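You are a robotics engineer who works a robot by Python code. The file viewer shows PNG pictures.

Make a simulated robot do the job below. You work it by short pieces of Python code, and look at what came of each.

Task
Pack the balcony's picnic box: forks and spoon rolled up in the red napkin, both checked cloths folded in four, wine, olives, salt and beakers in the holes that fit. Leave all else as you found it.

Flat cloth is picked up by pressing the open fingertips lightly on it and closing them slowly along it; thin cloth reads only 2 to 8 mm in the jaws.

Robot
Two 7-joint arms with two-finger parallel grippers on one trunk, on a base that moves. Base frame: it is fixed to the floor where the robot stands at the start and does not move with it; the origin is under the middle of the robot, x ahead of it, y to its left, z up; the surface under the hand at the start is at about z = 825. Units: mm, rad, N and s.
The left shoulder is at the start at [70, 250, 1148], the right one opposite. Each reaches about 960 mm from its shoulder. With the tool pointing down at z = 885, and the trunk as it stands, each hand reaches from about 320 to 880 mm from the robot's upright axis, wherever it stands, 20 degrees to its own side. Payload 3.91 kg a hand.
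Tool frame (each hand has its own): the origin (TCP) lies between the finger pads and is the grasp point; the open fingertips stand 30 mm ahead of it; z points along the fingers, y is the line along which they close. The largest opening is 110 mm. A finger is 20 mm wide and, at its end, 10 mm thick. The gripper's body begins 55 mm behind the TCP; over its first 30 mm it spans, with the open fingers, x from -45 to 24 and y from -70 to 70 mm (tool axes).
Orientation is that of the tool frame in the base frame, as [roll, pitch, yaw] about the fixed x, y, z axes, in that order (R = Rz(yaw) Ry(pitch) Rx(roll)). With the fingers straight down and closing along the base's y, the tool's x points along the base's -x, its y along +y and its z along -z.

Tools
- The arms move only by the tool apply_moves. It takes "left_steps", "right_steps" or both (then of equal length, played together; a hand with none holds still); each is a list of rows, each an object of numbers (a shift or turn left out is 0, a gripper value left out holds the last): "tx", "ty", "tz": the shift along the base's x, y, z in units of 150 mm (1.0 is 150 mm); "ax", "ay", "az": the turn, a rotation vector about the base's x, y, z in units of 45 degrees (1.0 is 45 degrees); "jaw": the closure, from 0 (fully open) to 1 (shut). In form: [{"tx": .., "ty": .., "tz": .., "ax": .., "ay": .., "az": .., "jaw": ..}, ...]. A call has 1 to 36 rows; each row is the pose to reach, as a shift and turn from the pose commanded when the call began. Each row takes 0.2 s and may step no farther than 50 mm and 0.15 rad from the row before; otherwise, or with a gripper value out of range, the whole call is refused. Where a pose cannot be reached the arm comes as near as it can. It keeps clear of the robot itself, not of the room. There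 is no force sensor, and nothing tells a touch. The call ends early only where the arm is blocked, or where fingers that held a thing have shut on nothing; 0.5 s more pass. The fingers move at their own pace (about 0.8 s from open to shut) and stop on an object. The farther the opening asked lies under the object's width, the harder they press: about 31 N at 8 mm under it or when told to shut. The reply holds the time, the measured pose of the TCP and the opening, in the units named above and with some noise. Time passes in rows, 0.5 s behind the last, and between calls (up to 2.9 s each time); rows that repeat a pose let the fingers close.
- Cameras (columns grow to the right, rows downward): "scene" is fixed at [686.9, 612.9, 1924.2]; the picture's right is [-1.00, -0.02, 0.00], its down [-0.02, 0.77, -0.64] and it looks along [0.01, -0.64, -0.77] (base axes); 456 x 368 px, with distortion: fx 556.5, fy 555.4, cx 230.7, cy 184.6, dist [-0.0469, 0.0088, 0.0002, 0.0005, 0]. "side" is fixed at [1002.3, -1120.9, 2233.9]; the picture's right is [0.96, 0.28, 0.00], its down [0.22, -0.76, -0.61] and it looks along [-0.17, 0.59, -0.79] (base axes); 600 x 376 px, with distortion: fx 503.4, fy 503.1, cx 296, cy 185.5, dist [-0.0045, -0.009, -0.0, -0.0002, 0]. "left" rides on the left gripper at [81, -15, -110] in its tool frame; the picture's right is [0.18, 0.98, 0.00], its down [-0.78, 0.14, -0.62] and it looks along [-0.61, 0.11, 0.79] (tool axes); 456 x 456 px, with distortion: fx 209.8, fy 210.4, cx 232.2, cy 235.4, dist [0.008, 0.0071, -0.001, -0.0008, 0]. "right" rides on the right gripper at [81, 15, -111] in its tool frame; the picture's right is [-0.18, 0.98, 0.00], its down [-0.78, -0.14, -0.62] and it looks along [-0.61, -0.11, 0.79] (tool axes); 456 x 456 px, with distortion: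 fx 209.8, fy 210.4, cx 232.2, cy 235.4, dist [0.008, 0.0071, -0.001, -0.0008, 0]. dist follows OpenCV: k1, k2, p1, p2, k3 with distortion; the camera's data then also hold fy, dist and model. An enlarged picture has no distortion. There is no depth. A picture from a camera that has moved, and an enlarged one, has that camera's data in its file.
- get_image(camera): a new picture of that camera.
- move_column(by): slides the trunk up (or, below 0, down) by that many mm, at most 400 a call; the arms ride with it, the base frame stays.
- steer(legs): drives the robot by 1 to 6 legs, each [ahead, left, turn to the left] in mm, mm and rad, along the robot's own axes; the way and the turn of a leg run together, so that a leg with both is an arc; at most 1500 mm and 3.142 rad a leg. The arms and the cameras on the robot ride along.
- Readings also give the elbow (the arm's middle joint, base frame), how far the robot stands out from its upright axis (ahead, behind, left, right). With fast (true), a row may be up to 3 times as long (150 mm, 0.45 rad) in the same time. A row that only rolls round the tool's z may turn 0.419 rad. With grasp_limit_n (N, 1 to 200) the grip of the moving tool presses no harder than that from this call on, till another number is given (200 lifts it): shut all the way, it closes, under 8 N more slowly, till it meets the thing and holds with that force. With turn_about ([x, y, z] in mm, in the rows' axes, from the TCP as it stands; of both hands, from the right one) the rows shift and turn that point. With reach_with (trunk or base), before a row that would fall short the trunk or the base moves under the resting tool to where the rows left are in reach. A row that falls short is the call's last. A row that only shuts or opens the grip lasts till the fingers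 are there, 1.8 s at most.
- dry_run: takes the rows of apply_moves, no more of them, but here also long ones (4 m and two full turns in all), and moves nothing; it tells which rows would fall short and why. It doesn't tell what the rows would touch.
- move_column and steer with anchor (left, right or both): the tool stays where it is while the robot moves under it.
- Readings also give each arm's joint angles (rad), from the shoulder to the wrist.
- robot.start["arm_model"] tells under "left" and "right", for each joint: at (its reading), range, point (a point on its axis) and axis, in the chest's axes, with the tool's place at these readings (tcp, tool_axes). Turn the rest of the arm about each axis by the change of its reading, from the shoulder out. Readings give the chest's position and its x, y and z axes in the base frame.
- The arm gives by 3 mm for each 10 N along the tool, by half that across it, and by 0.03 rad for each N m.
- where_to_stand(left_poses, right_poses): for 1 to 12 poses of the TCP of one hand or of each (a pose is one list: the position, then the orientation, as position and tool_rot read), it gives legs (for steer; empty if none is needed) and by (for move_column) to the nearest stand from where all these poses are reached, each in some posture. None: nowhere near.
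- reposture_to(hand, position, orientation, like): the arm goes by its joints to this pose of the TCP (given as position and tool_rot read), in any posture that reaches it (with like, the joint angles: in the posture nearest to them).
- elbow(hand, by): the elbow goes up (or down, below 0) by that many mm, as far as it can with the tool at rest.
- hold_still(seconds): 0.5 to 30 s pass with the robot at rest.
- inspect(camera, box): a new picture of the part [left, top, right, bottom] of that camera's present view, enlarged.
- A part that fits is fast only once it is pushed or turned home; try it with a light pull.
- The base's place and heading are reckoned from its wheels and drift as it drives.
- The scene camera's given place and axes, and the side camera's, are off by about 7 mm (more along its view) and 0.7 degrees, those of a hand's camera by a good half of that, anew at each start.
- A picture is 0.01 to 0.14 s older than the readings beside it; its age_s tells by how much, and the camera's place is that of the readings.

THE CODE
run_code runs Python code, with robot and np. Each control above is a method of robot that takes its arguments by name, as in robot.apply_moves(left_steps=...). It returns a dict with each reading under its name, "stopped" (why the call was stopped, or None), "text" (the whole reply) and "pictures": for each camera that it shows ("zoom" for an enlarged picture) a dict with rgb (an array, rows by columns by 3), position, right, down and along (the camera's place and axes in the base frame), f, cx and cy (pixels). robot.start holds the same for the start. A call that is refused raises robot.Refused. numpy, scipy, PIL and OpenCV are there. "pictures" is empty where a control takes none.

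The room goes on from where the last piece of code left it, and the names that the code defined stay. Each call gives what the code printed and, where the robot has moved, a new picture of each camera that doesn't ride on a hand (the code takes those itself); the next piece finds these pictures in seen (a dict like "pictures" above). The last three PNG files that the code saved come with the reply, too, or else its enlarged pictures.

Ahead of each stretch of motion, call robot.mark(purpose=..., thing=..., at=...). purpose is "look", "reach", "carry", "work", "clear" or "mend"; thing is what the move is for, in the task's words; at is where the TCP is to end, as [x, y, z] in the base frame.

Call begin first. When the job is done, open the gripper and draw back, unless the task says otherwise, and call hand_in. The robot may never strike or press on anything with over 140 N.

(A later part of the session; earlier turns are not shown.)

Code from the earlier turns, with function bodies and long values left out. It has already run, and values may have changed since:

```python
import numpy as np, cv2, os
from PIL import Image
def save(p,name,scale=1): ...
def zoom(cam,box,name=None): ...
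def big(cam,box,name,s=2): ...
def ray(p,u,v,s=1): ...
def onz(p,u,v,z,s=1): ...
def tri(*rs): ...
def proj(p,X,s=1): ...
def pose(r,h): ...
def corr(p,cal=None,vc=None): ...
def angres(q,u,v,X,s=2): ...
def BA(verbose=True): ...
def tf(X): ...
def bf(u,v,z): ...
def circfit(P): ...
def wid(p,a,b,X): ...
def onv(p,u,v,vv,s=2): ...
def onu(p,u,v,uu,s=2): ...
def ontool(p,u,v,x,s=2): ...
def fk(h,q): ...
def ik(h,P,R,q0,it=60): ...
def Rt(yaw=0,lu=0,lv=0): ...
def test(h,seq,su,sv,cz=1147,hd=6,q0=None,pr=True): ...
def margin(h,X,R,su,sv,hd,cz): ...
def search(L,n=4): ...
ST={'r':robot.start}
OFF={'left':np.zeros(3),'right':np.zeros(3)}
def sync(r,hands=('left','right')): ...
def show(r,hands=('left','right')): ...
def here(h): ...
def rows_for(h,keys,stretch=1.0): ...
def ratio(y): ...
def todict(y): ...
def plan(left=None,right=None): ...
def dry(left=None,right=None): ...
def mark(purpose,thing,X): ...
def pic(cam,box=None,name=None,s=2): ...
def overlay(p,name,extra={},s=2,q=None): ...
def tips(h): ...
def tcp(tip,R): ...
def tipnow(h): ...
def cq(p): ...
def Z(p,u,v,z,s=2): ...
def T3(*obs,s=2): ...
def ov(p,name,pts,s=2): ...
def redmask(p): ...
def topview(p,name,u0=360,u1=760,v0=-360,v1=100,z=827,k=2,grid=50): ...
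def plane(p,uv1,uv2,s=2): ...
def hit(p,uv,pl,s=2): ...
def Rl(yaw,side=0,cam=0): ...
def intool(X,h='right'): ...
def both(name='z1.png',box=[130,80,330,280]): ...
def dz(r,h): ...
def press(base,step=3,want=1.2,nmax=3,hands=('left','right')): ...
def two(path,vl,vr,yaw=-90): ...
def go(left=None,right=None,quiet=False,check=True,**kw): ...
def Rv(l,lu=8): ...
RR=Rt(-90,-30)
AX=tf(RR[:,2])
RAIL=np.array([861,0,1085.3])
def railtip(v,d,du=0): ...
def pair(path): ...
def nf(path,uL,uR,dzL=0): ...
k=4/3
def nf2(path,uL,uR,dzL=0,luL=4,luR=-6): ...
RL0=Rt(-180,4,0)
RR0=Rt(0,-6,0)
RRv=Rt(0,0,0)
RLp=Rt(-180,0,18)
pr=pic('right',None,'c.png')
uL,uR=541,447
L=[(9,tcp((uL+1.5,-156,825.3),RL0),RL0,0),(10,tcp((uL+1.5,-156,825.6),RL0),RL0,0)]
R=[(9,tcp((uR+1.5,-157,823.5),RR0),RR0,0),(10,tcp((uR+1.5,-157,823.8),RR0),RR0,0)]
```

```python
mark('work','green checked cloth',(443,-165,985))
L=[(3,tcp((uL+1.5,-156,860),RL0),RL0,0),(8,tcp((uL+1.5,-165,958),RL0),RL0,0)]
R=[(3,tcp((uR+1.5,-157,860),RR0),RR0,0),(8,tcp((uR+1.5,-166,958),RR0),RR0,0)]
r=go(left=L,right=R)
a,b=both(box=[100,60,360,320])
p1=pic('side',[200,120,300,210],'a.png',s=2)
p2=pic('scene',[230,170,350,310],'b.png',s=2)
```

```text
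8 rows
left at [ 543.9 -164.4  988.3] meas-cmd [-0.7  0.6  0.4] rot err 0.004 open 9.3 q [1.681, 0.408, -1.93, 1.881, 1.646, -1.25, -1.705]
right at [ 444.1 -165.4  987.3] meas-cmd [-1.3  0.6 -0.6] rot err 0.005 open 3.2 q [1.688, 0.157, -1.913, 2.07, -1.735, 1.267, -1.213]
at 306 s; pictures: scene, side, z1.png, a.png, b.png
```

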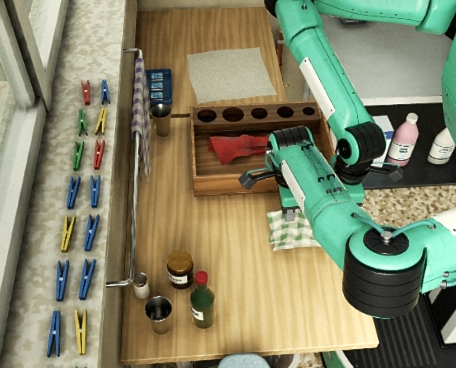

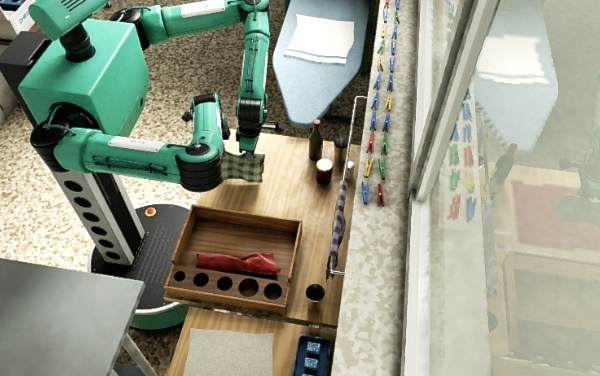

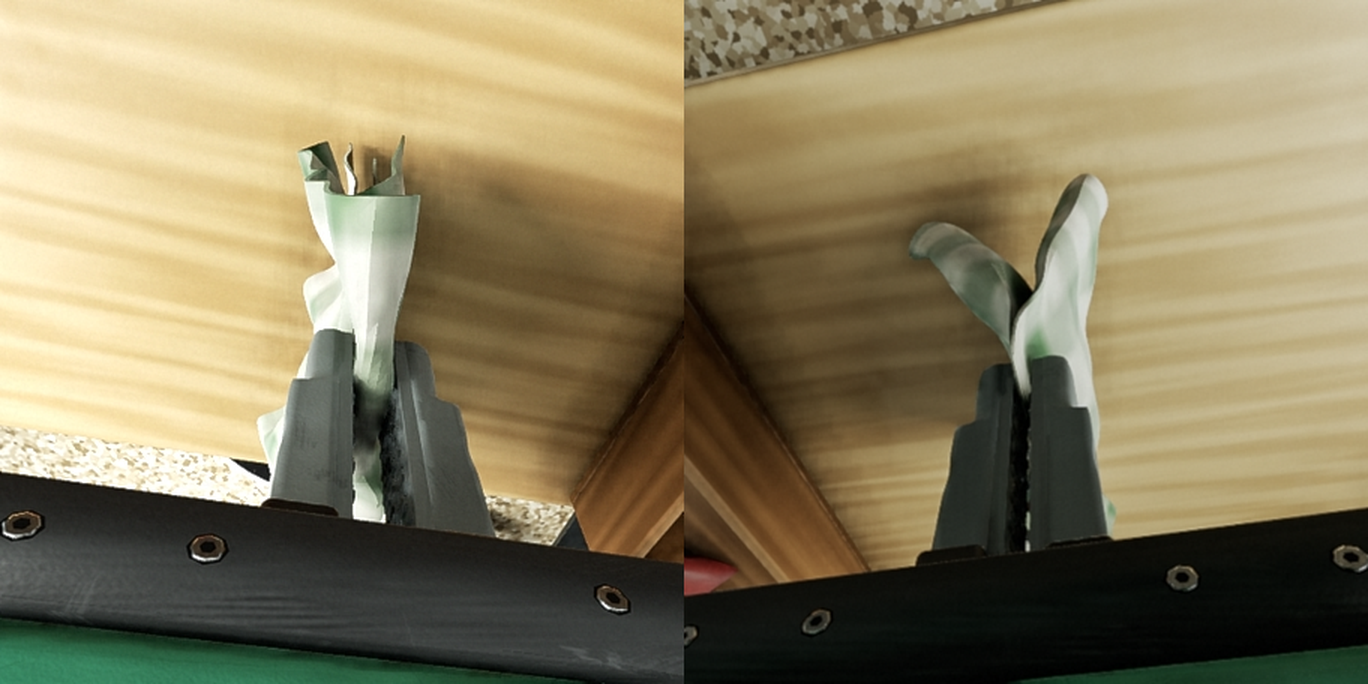

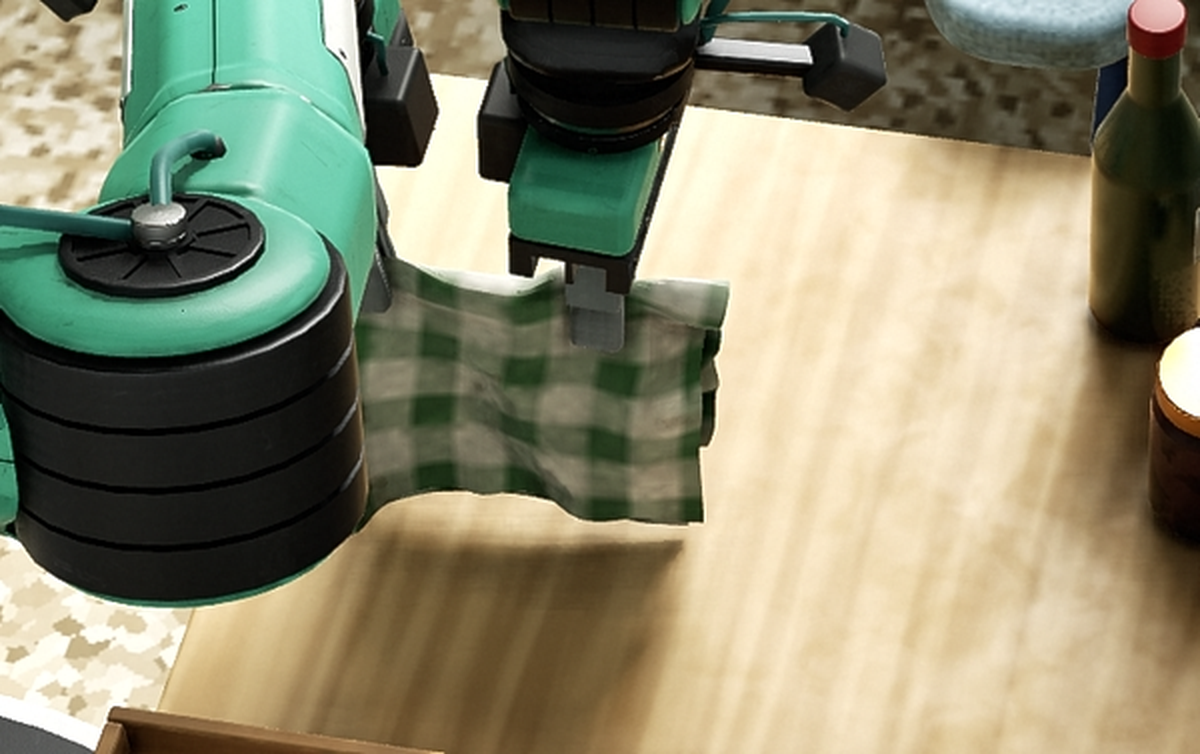

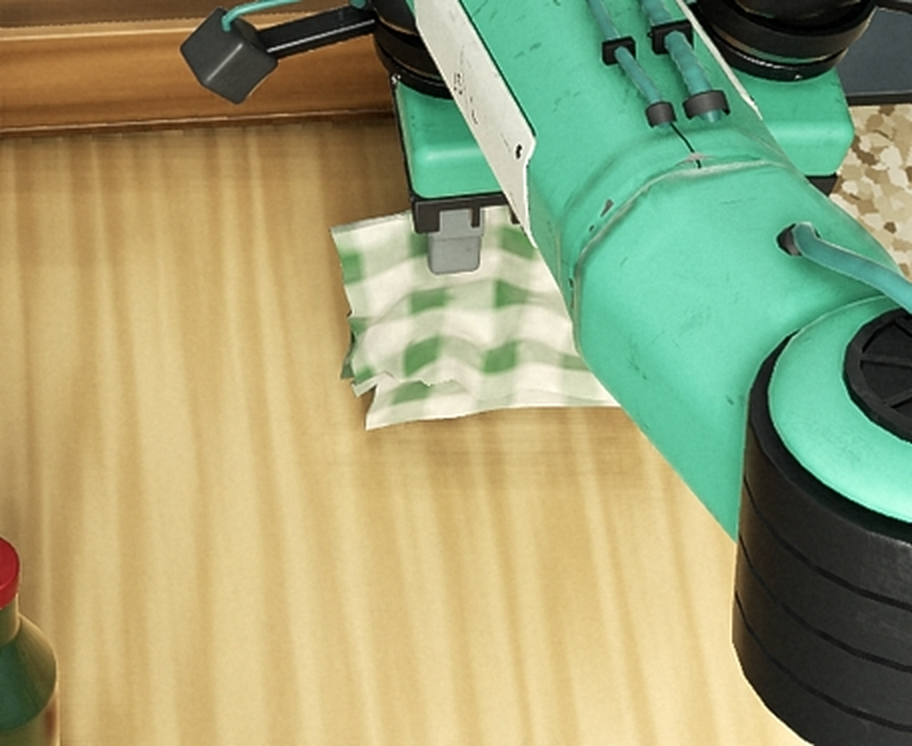

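```python
print('TR',T3((p1,703,522),(a,403*k,135*k)))
print('TL',T3((p2,357,395),(a,327*k,142*k)),T3((p2,357,395),(a,299*k,152*k)))
print('BL',T3((p2,367,430),(a,351*k,143*k)))
print('fold top',T3((p1,729,284),(p2,331,230)))
print('BR', Z(a,375*k,158*k,860))
print('near',Z(b,(915-684)*k,250*k,865),Z(b,(1090-684)*k,175*k,865))
pl=pic('left',[195,100,275,180],'a.png',s=1.5)
```

```text
TR (array([ 578. , -171.4,  846.1]), [1.1, 1.1])
TL (array([ 578.2, -143.1,  883.1]), [1.5, 1.5]) (array([ 578.5, -134.8,  896.4]), [0.2, 0.2])
BL (array([ 569.9, -152.2,  840.8]), [1.7, 1.7])
fold top (array([ 592.2, -157.2,  983.8]), [0.3, 0.3])
BR [ 572.5 -161.3  860. ]
near [ 437.5 -209.5  865. ] [ 422.1 -135.9  865. ]
at 306 s; pictures: a.png
```

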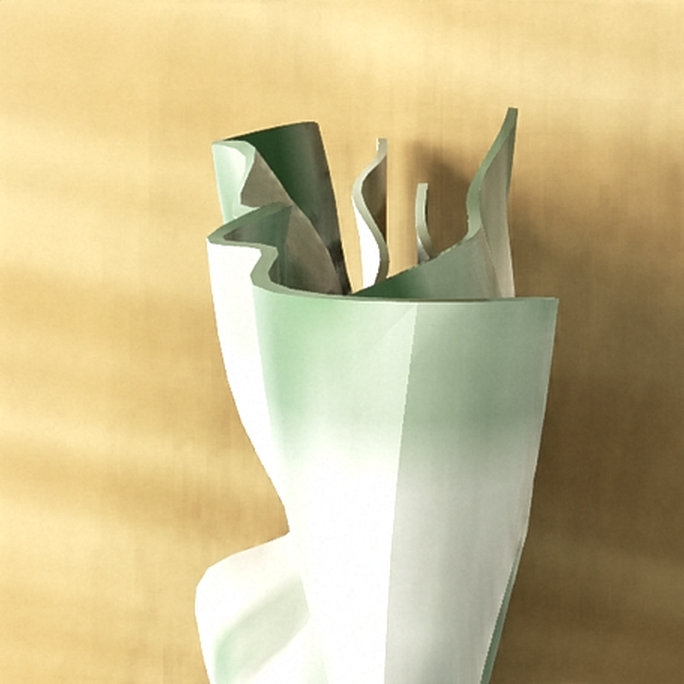

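```python
path=[(5,-290,975,0,0,8),(9,-372,960,0,0,2),(12,-412,905,0,0,0),(15,-442,874,0,0,0),(18,-460,862,0,0,0)]
K=nf2(path,517,423,0)
d=dry(**K)
```

```text
18 rows: every row is in reach
at 306 s; pictures: scene, side
```

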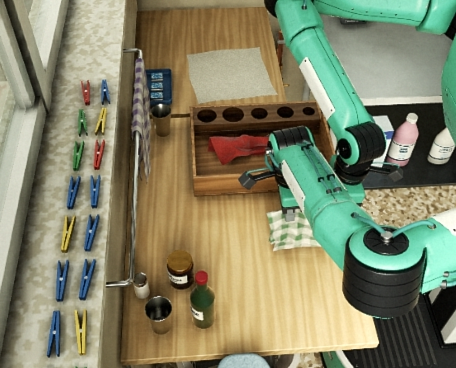

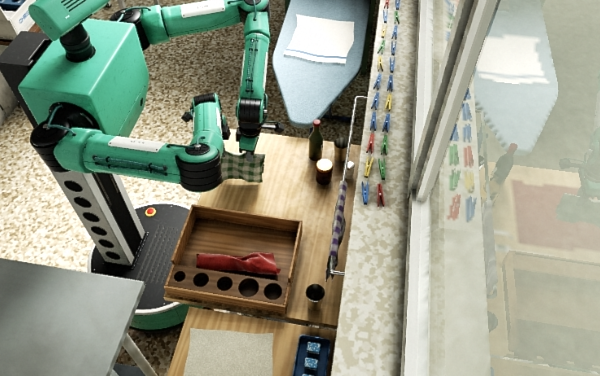

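```python
mark('carry','green checked cloth',(420,-460,892))
r=go(**K)
a,b=both(box=[60,60,400,400])
p1=pic('side',[160,170,300,310],'a.png',s=2)
p2=pic('scene',[220,70,350,200],'b.png',s=2)
```

```text
18 rows
left at [ 517.5 -459.4  892.8] meas-cmd [-1.6  0.6  0.9] rot err 0.005 open 9.3 q [1.438, -0.337, -1.936, 1.152, 1.651, -1.234, -1.649]
right at [ 418.5 -459.   892.5] meas-cmd [-1.4  1.   0.6] rot err 0.007 open 3.2 q [1.532, 1.004, -2.176, 2.363, -2.19, 1.154, -1.623]
at 310 s; pictures: scene, side, z1.png, a.png, b.png
```

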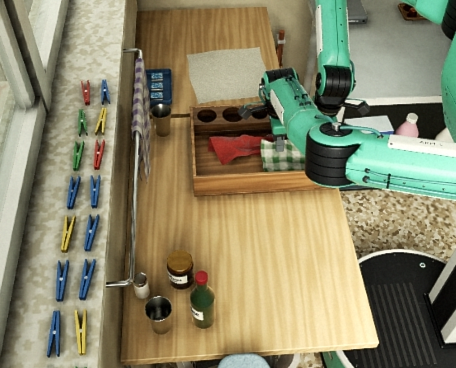

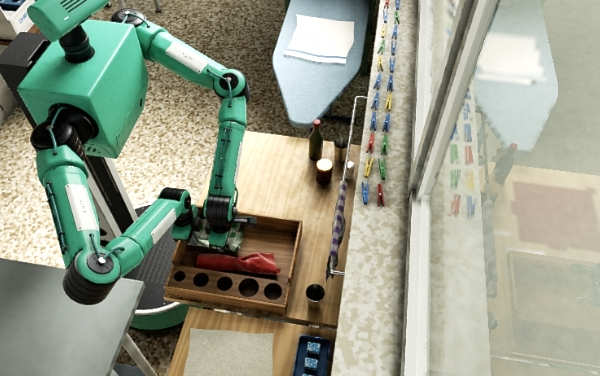

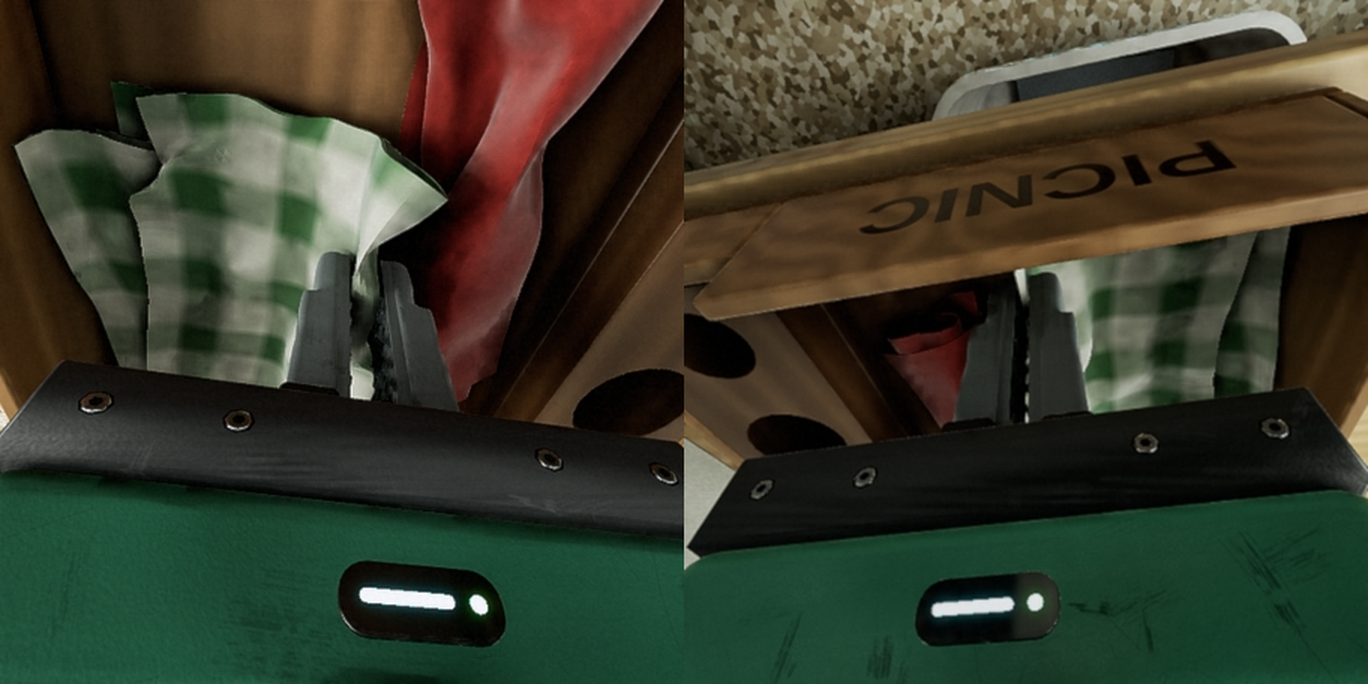

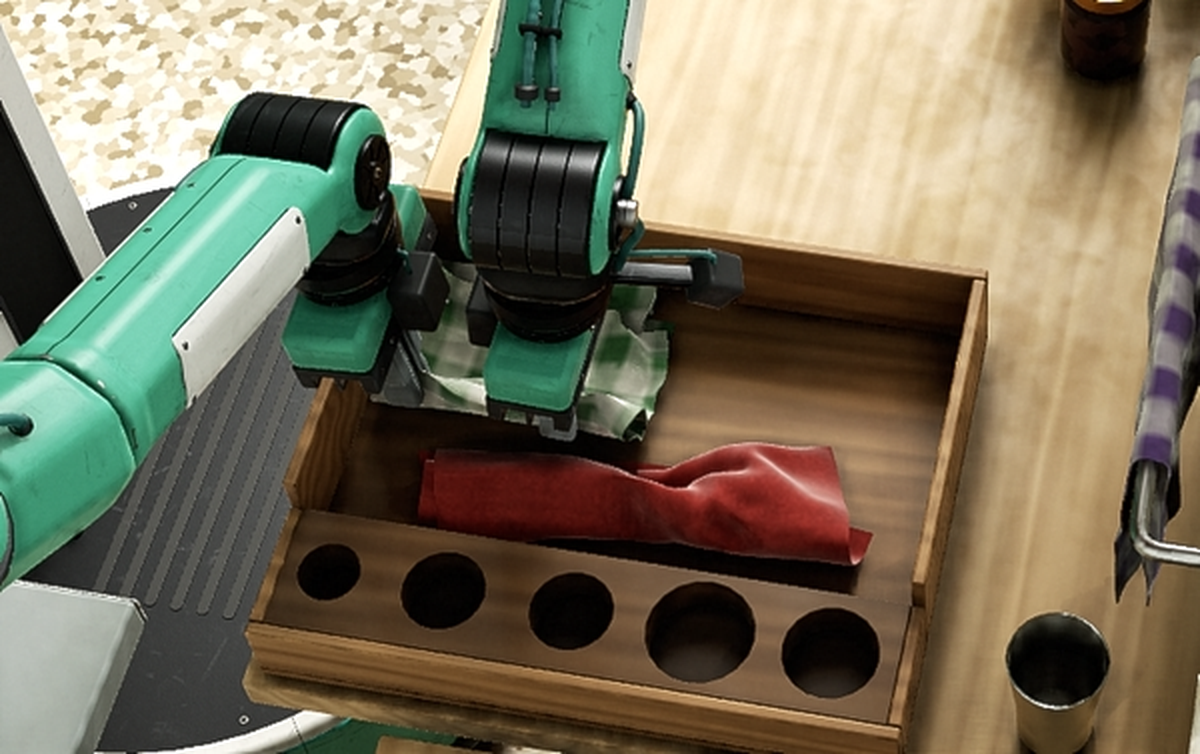

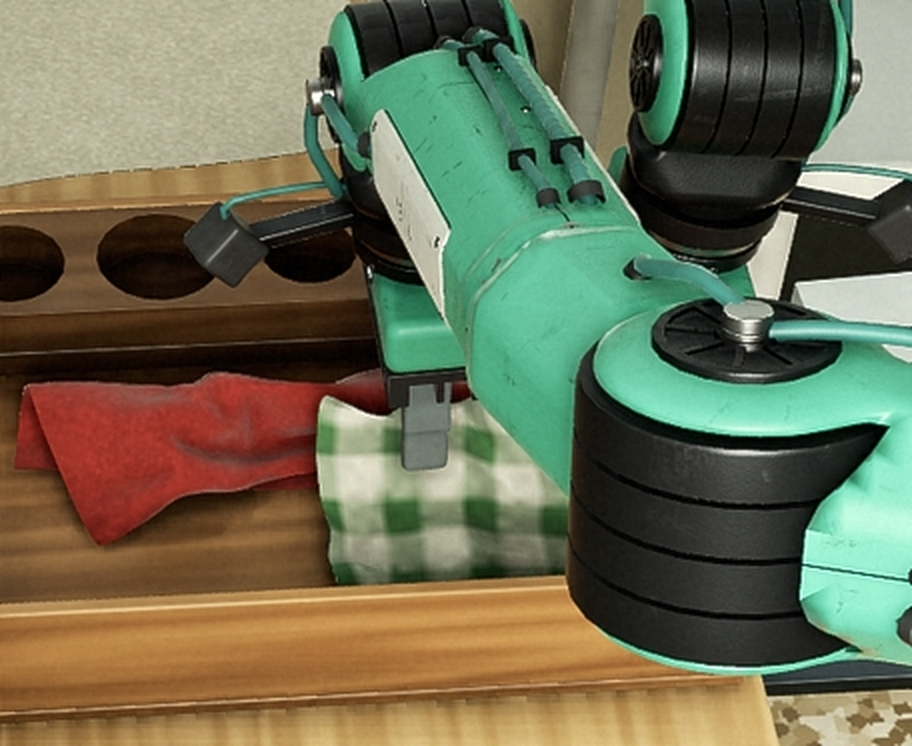

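```python
print('BL',T3((p1,657,289),(a,15*k,146*k)))
print('TR',Z(a,110*k,82*k,835),Z(p1,671,323,835))
print('TL',Z(a,136*k,97*k,842),Z(a,136*k,97*k,850))
pl=pic('left',[40,70,300,330]); im=(255*(pl['rgb']/255.)**0.6).astype(np.uint8); Image.fromarray(im).resize((912,912),Image.LANCZOS).save('a.png')
p3=pic('side',[205,205,265,260]); im=(255*(p3['rgb']/255.)**0.6).astype(np.uint8); Image.fromarray(im).resize((1200,754),Image.LANCZOS).save('b.png')
```

```text
BL (array([ 555.3, -375.1,  892.5]), [5.7, 5.7])
TR [ 559.  -366.3  835. ] [ 554.4 -368.1  835. ]
TL [ 557.9 -377.   842. ] [ 560.1 -380.3  850. ]
at 310 s; pictures: a.png, b.png
```

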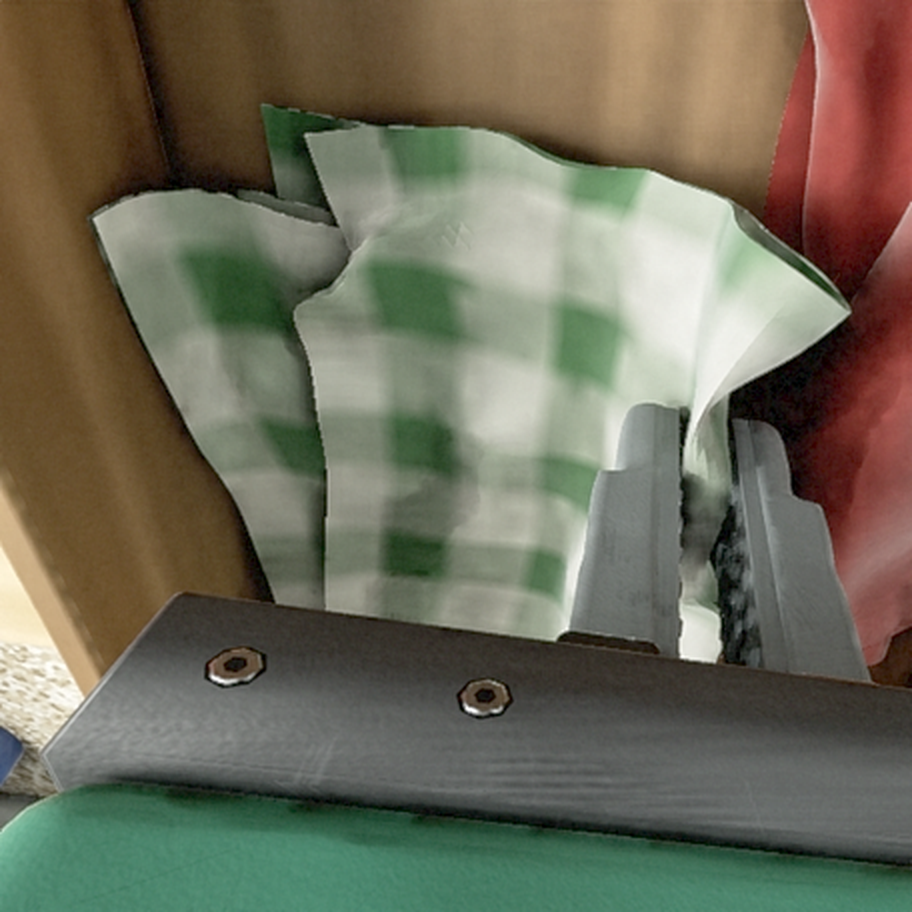

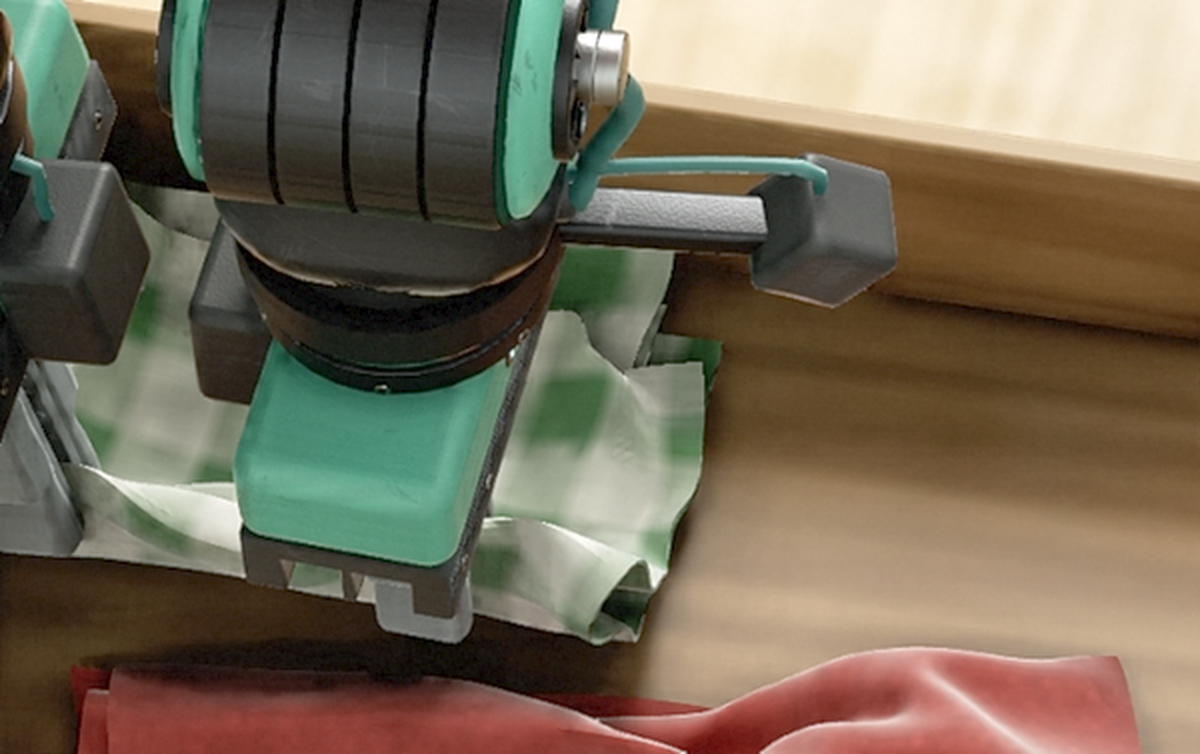

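```python
mark('clear','green checked cloth',(420,-470,1010))
path=[(2,-466,856,0,0),(5,-468,856,0,26),(8,-481,878,0,26),(13,-462,985,6,30)]
r=go(**nf2(path,517,423,0))
a,b=both(box=[60,60,400,400])
p1=pic('side',[160,170,300,310],'a.png',s=2)
p2=pic('scene',[220,70,350,200],'b.png',s=2)
```

```text
13 rows
left at [ 518.1 -458.1 1015. ] meas-cmd [-1.   0.7  0.3] rot err 0.005 open 28.8 q [1.614, -0.236, -1.778, 1.337, 1.731, -1.265, -1.588]
right at [ 418.9 -458.2 1015.6] meas-cmd [-1.   0.7  0.9] rot err 0.004 open 28.8 q [1.742, 1.033, -1.979, 2.494, -1.85, 1.435, -1.66]
at 314 s; pictures: scene, side, z1.png, a.png, b.png
```

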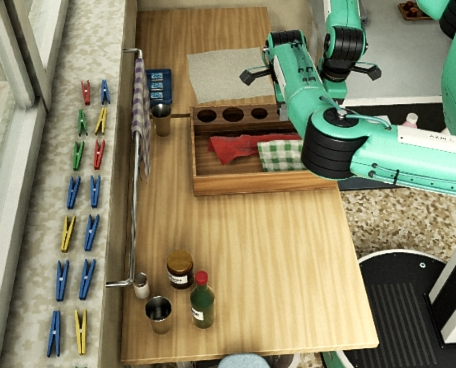

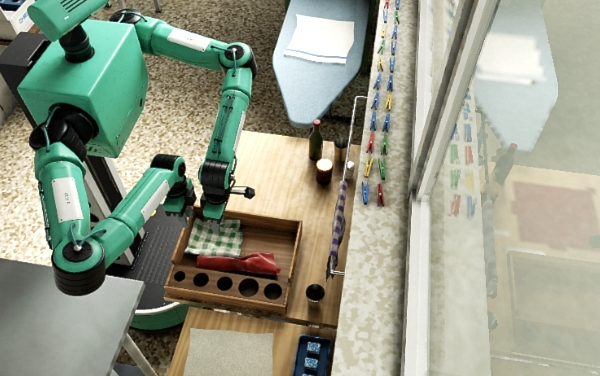

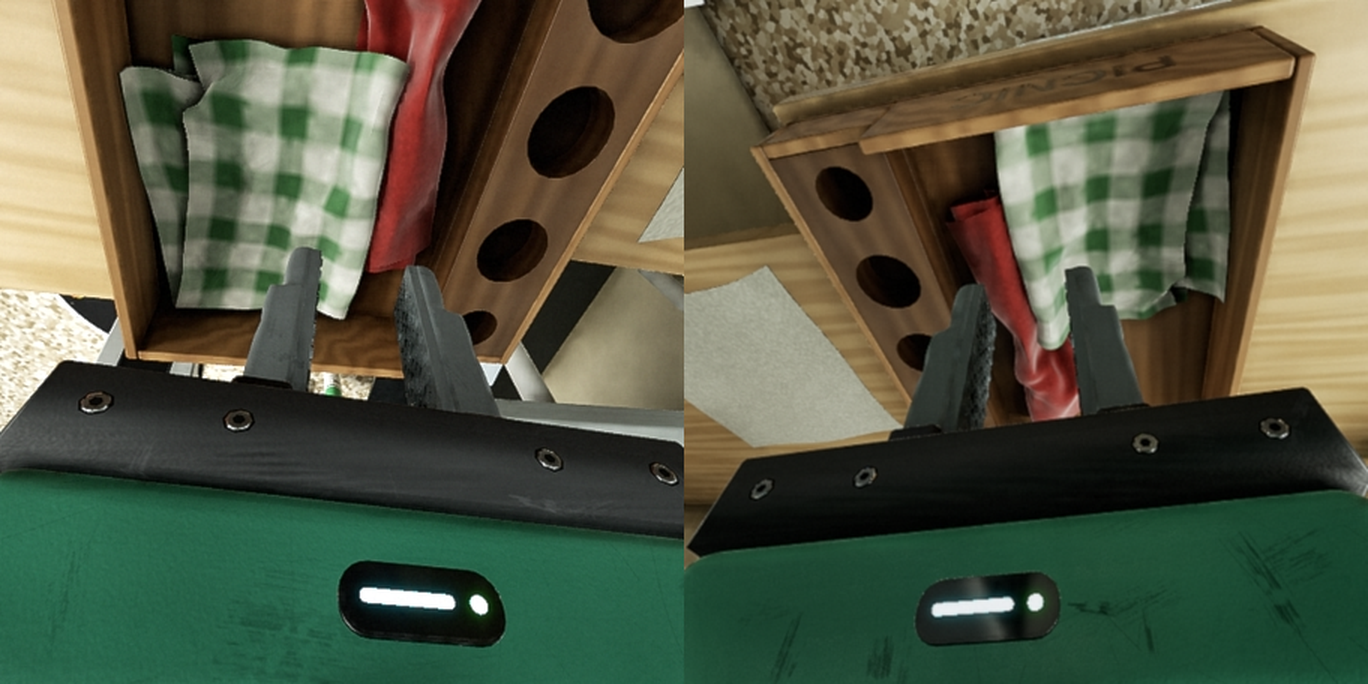

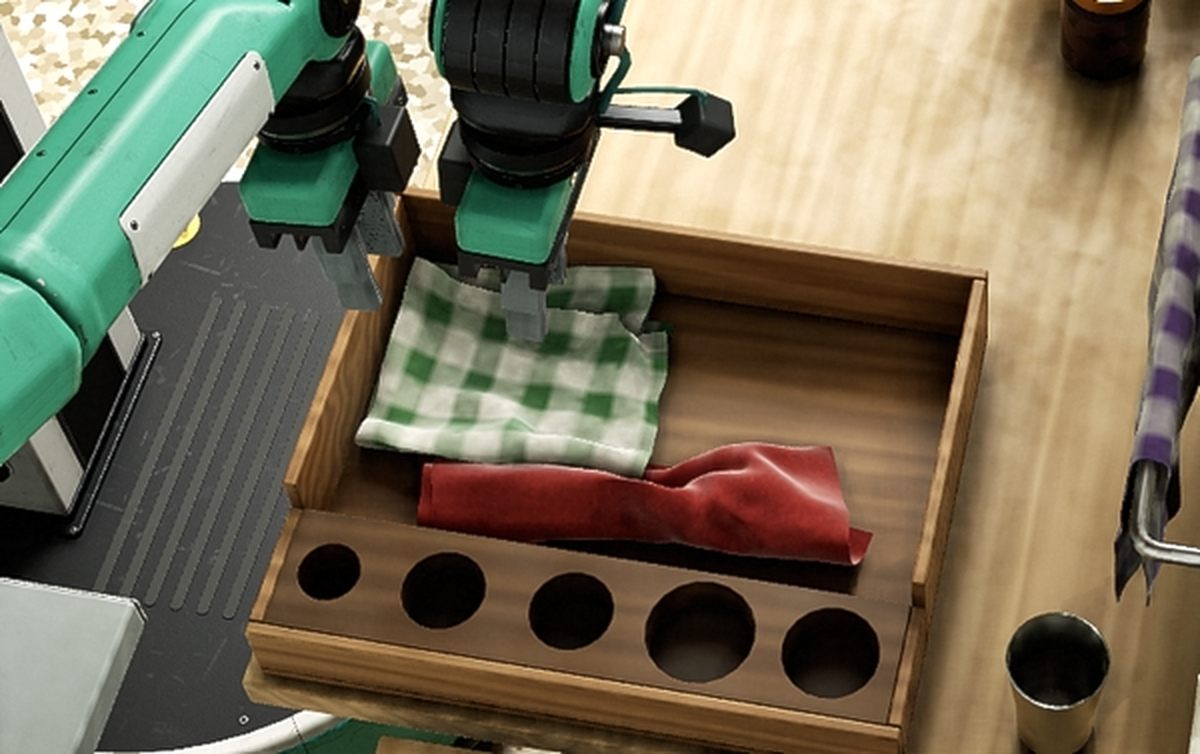

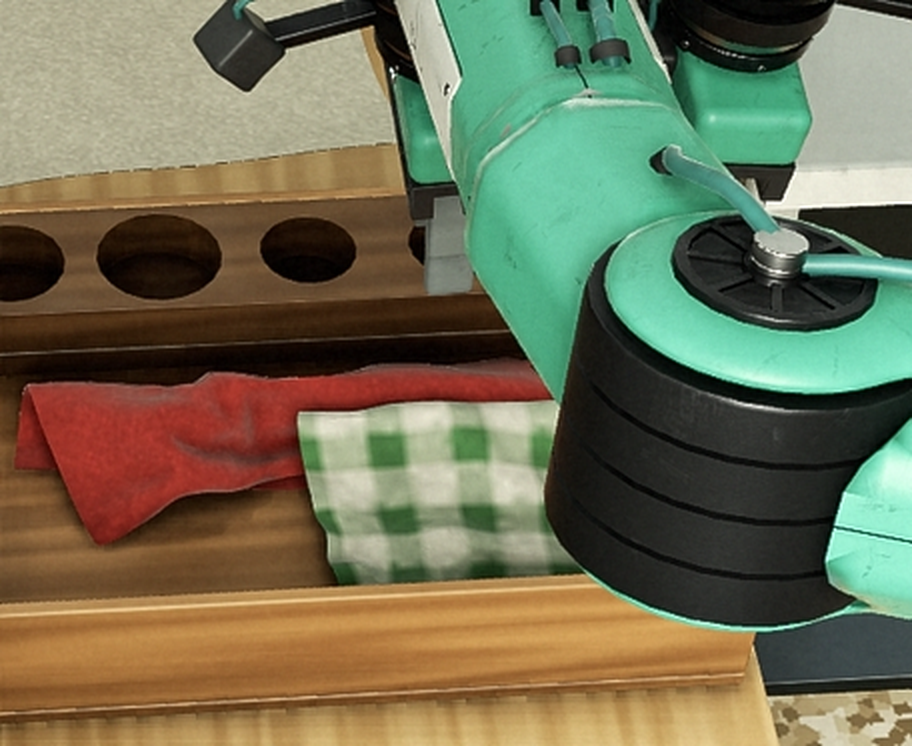

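```python
print('BL',T3((p1,653,269),(a,120*k,71*k),(b,(1225-684)*k,301*k)))
print('TR',T3((p1,674,324),(a,173*k,35*k)))
print('TL',T3((p1,666,332),(a,189*k,44*k)))
print('fold far',T3((p1,645,476),(a,406*k,62*k),(p2,298,412)),'near',T3((p1,356,440),(a,344*k,319*k)),'near open',T3((p1,415,260),(a,177*k,307*k)))
print(RAIL,AX,tf(RR[:,1]))
p3=pic('scene',[110,40,180,200],'a.png',s=2)
p4=pic('side',[300,160,380,300],'b.png',s=2)
```

```text
BL (array([ 540.8, -346.7,  856.5]), [1.7, 1.4, 1.5])
TR (array([ 557.6, -368.8,  835.7]), [1.0, 1.0])
TL (array([ 555.2, -377.2,  838.9]), [1.4, 1.4])
fold far (array([ 569.8, -487.5,  861.2]), [0.6, 1.7, 1.7]) near (array([ 395.2, -487.8,  849.6]), [0.6, 0.6]) near open (array([ 393.4, -361.3,  852.1]), [0.8, 0.8])
[ 861.     0.  1085.3] [ 0.5  0.  -0.9] [0.9 0.  0.5]
at 314 s; pictures: a.png, b.png
```

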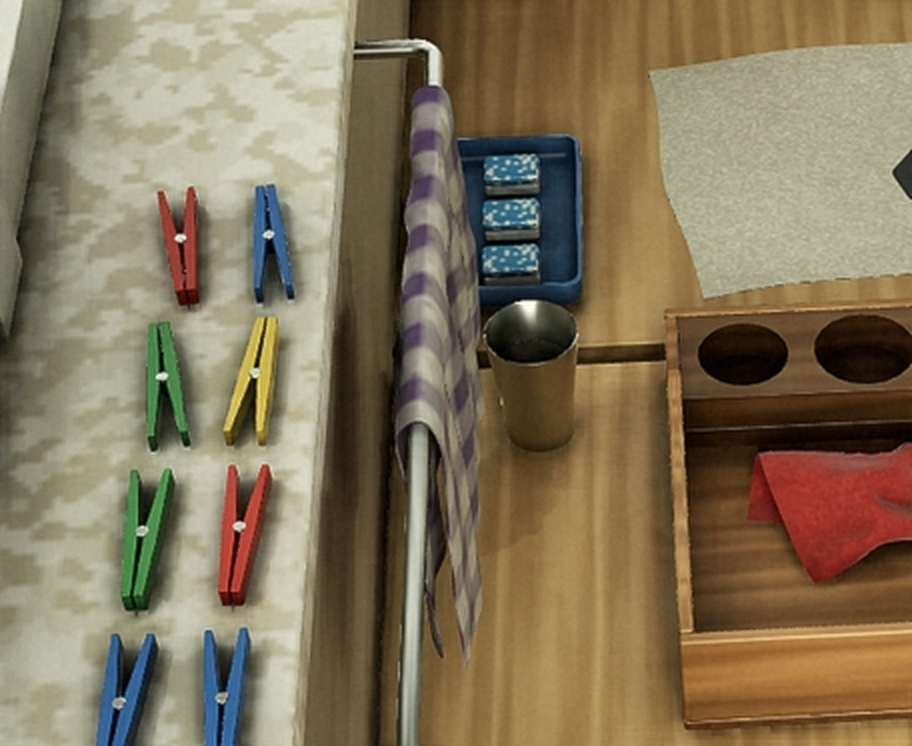

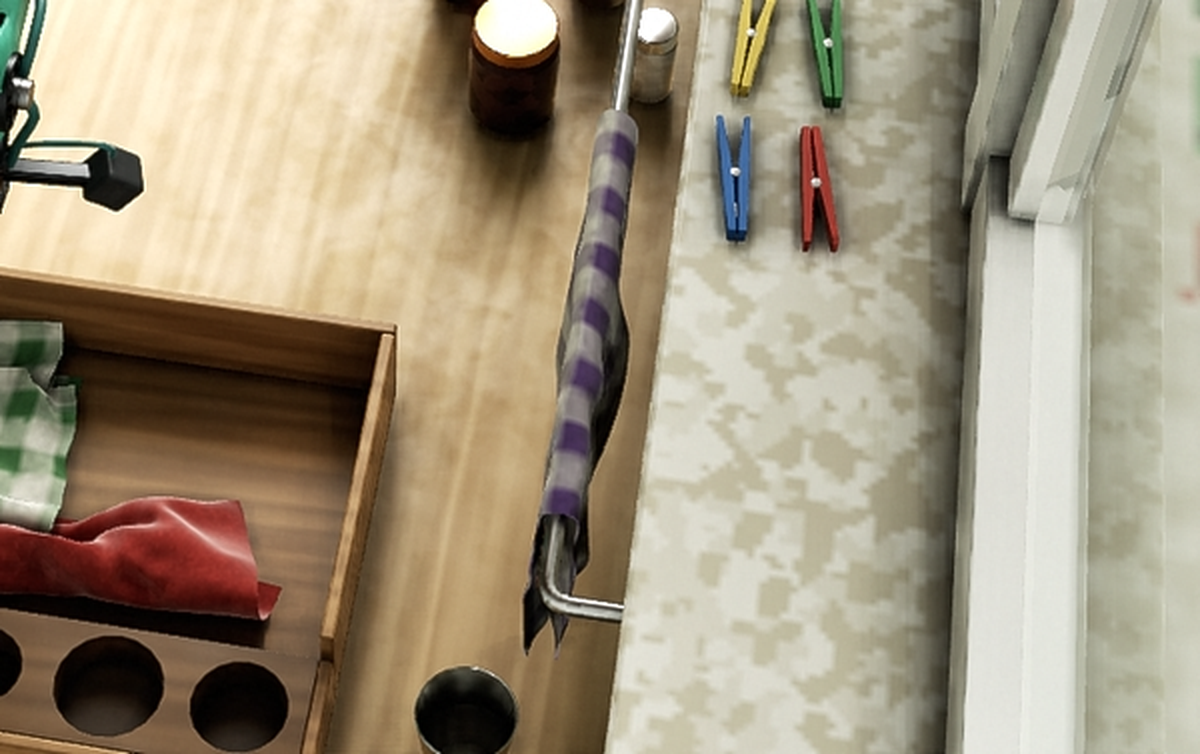

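```python
print('purple left top',T3((p3,416,424),(p4,617,112)),'right top',T3((p3,430,88),(p4,558,517)))
vL,vR=-340,-540
Lk=[(4,tcp((545,-395,1050),Rt(-165,0,4)),Rt(-165,0,4),33),(11,tcp((720,vL,1150),Rt(-105,-22)),Rt(-105,-22),33),(16,tcp(railtip(vL,-42),RR),RR,33)]
Rk=[(4,tcp((470,-510,1030),Rt(-8,-6)),Rt(-8,-6),33),(11,tcp((690,vR-5,1145),Rt(-65,-22)),Rt(-65,-22),33),(16,tcp(railtip(vR,-42),RR),RR,33)]
dry(left=Lk+[(20,tcp(railtip(vL,10),RR),RR,33),(26,tcp((790,vL,1250),RR),RR,33)],right=Rk+[(20,tcp(railtip(vR,10),RR),RR,33),(26,tcp((790,vR,1250),RR),RR,33)])
for su,sv in((48,-209),(120,-250)):
  for nm,h,X,R in[('railL','left',tcp(railtip(vL,10),RR),RR),('liftL','left',tcp((800,vL,1250),RR),RR),('touchL','left',tcp((415,-75,975),Rt(-90,12)),Rt(-90,12)),('touchR','right',tcp((415,-275,975),Rt(-90,12)),Rt(-90,12)),('farL','left',tcp((700,-450,875),Rt(-180,4,0)),Rt(-180,4,0))]:
    print(su,nm,round(margin(h,X,R,su,sv,0,1261)),end='; ')
  print()
```

```text
purple left top (array([ 859.7, -314.3, 1094.6]), [0.6, 0.6]) right top (array([ 859.4, -564.6, 1093.8]), [0.3, 0.3])
35 rows: every row is in reach
48 railL 18; 48 liftL 51; 48 touchL 113; 48 touchR 139; 48 farL -29; 
120 railL 101; 120 liftL 110; 120 touchL 34; 120 touchR 102; 120 farL 23;
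at 314 s; pictures: scene, side
```

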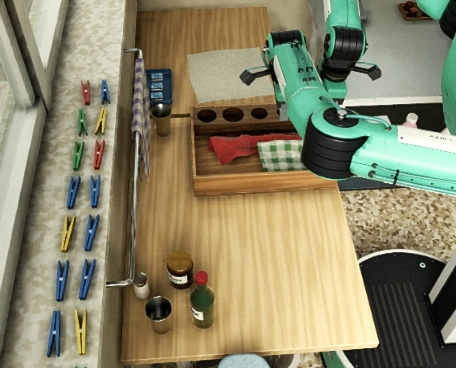

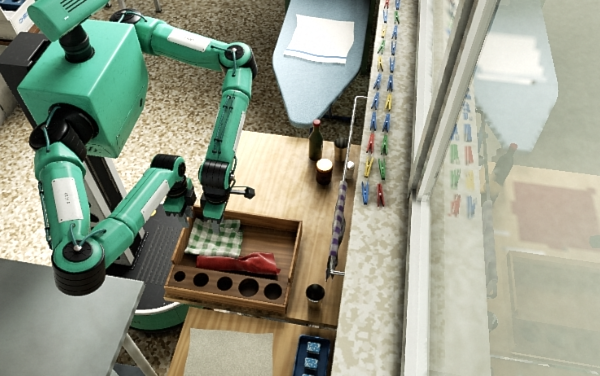

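```python
mark('reach','purple checked cloth',tcp(railtip(vR,-42),RR))
r=go(left=Lk,right=Rk)
a,b=both(box=[130,80,330,280])
p3=pic('scene',[100,30,200,150],'a.png',s=2)
p4=pic('side',[290,140,390,290],'b.png',s=2)
```

```text
22 rows
left at [ 824.3 -340.1 1148. ] meas-cmd [-0.7 -0.1  0.4] rot err 0.002 open 32.0 q [1.801, -0.155, -1.881, 0.878, 1.501, -1.187, -0.471]
right at [ 823.6 -539.5 1147.7] meas-cmd [-1.4  0.5  0. ] rot err 0.003 open 32.0 q [1.785, 0.789, -1.775, 1.405, -1.731, 1.117, -0.897]
at 319 s; pictures: scene, side, z1.png, a.png, b.png
```

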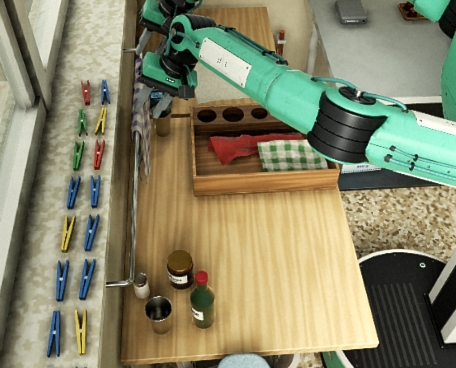

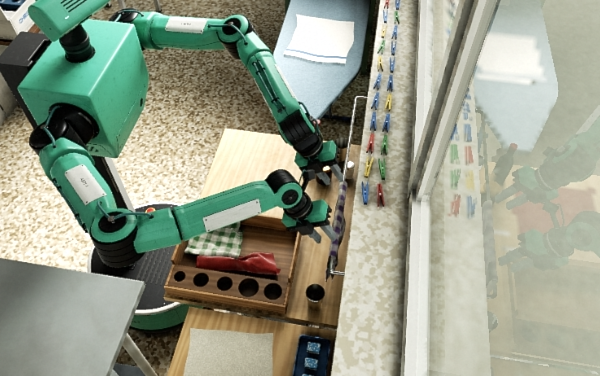

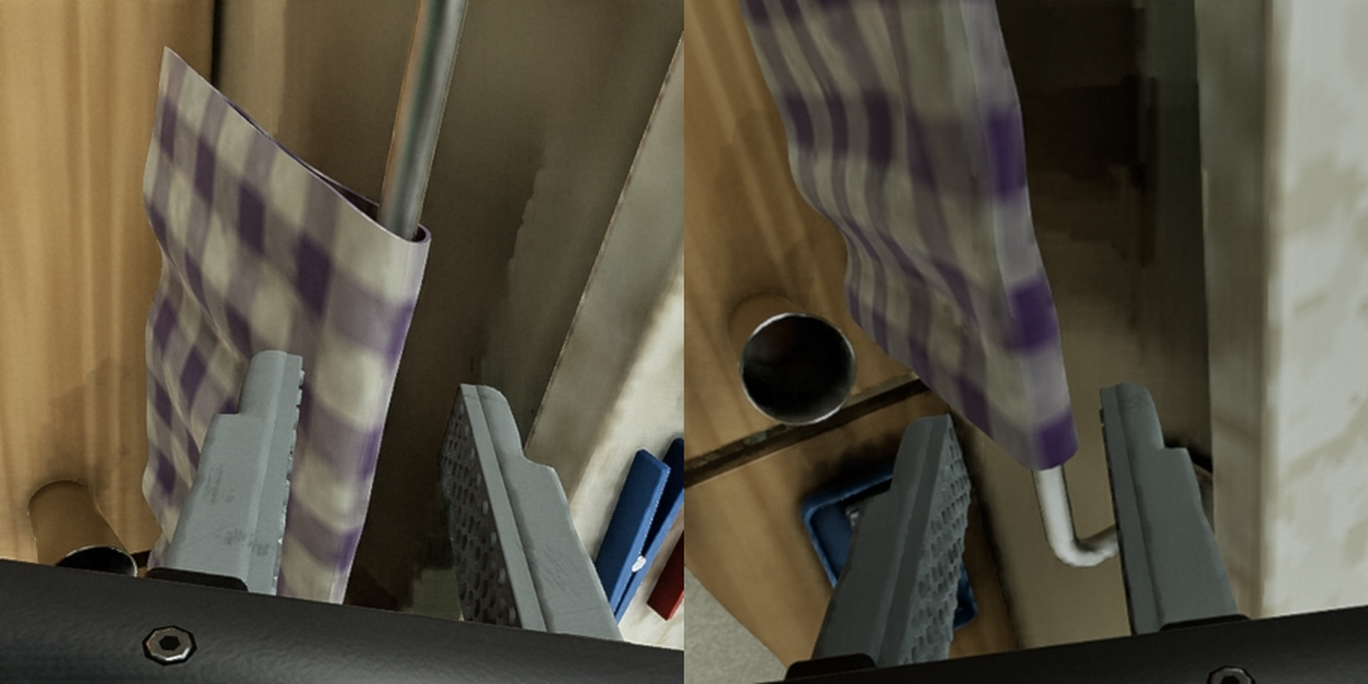

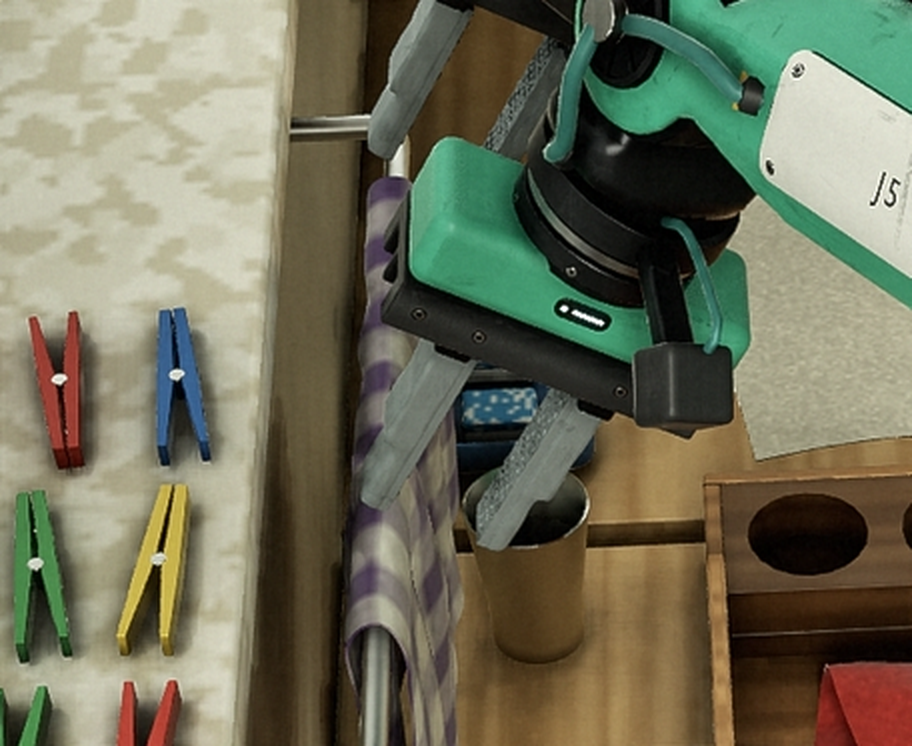

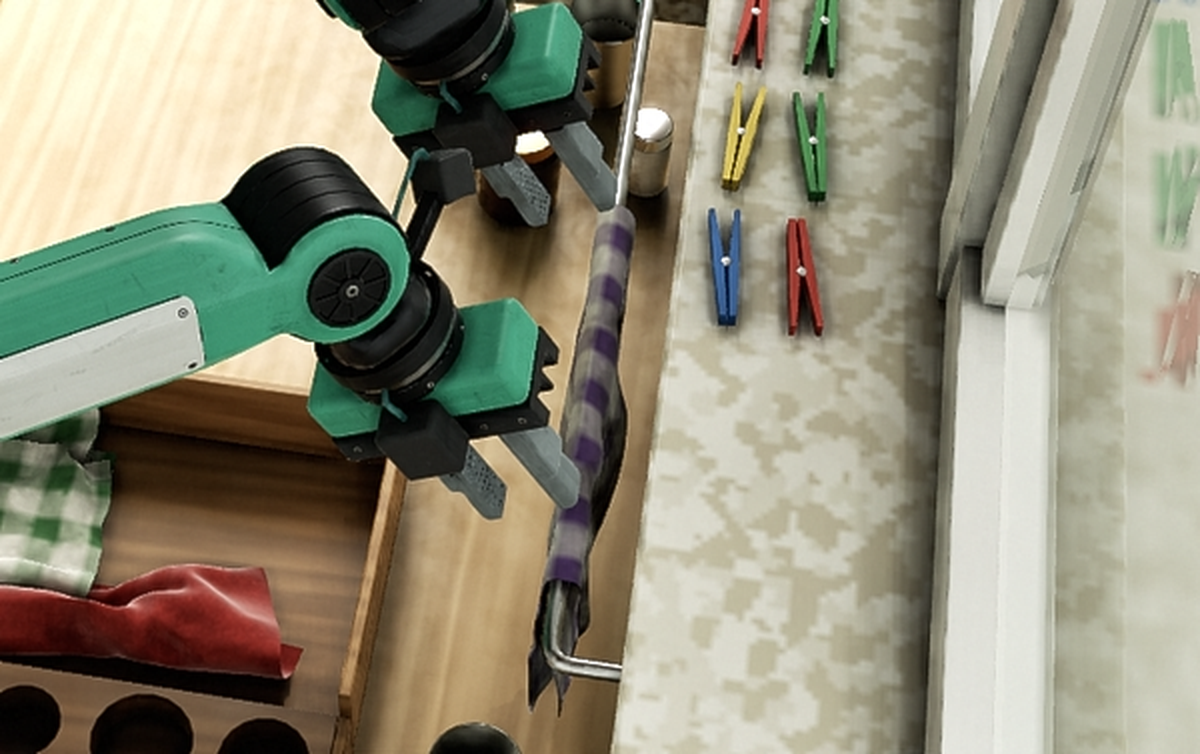

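```python
def tipcorners(h,r=None):
    r=r or ST['r']; P,R=pose(r,h); o=r[h+'_opening']
    return [tf(P+OFF[h]+R@np.array([sx*10,sy*o/2,30])) for sx in(1,-1) for sy in(1,-1)]
pts=tipcorners('left')+tipcorners('right')+[RAIL+[0,v,0] for v in(-300,-250,-580)]
p3=pic('scene',[125,35,175,120]); p4=pic('side',[320,165,375,255])
ov(p3,'a.png',pts); ov(p4,'b.png',pts)
```

```text
at 319 s; pictures: a.png, b.png
```

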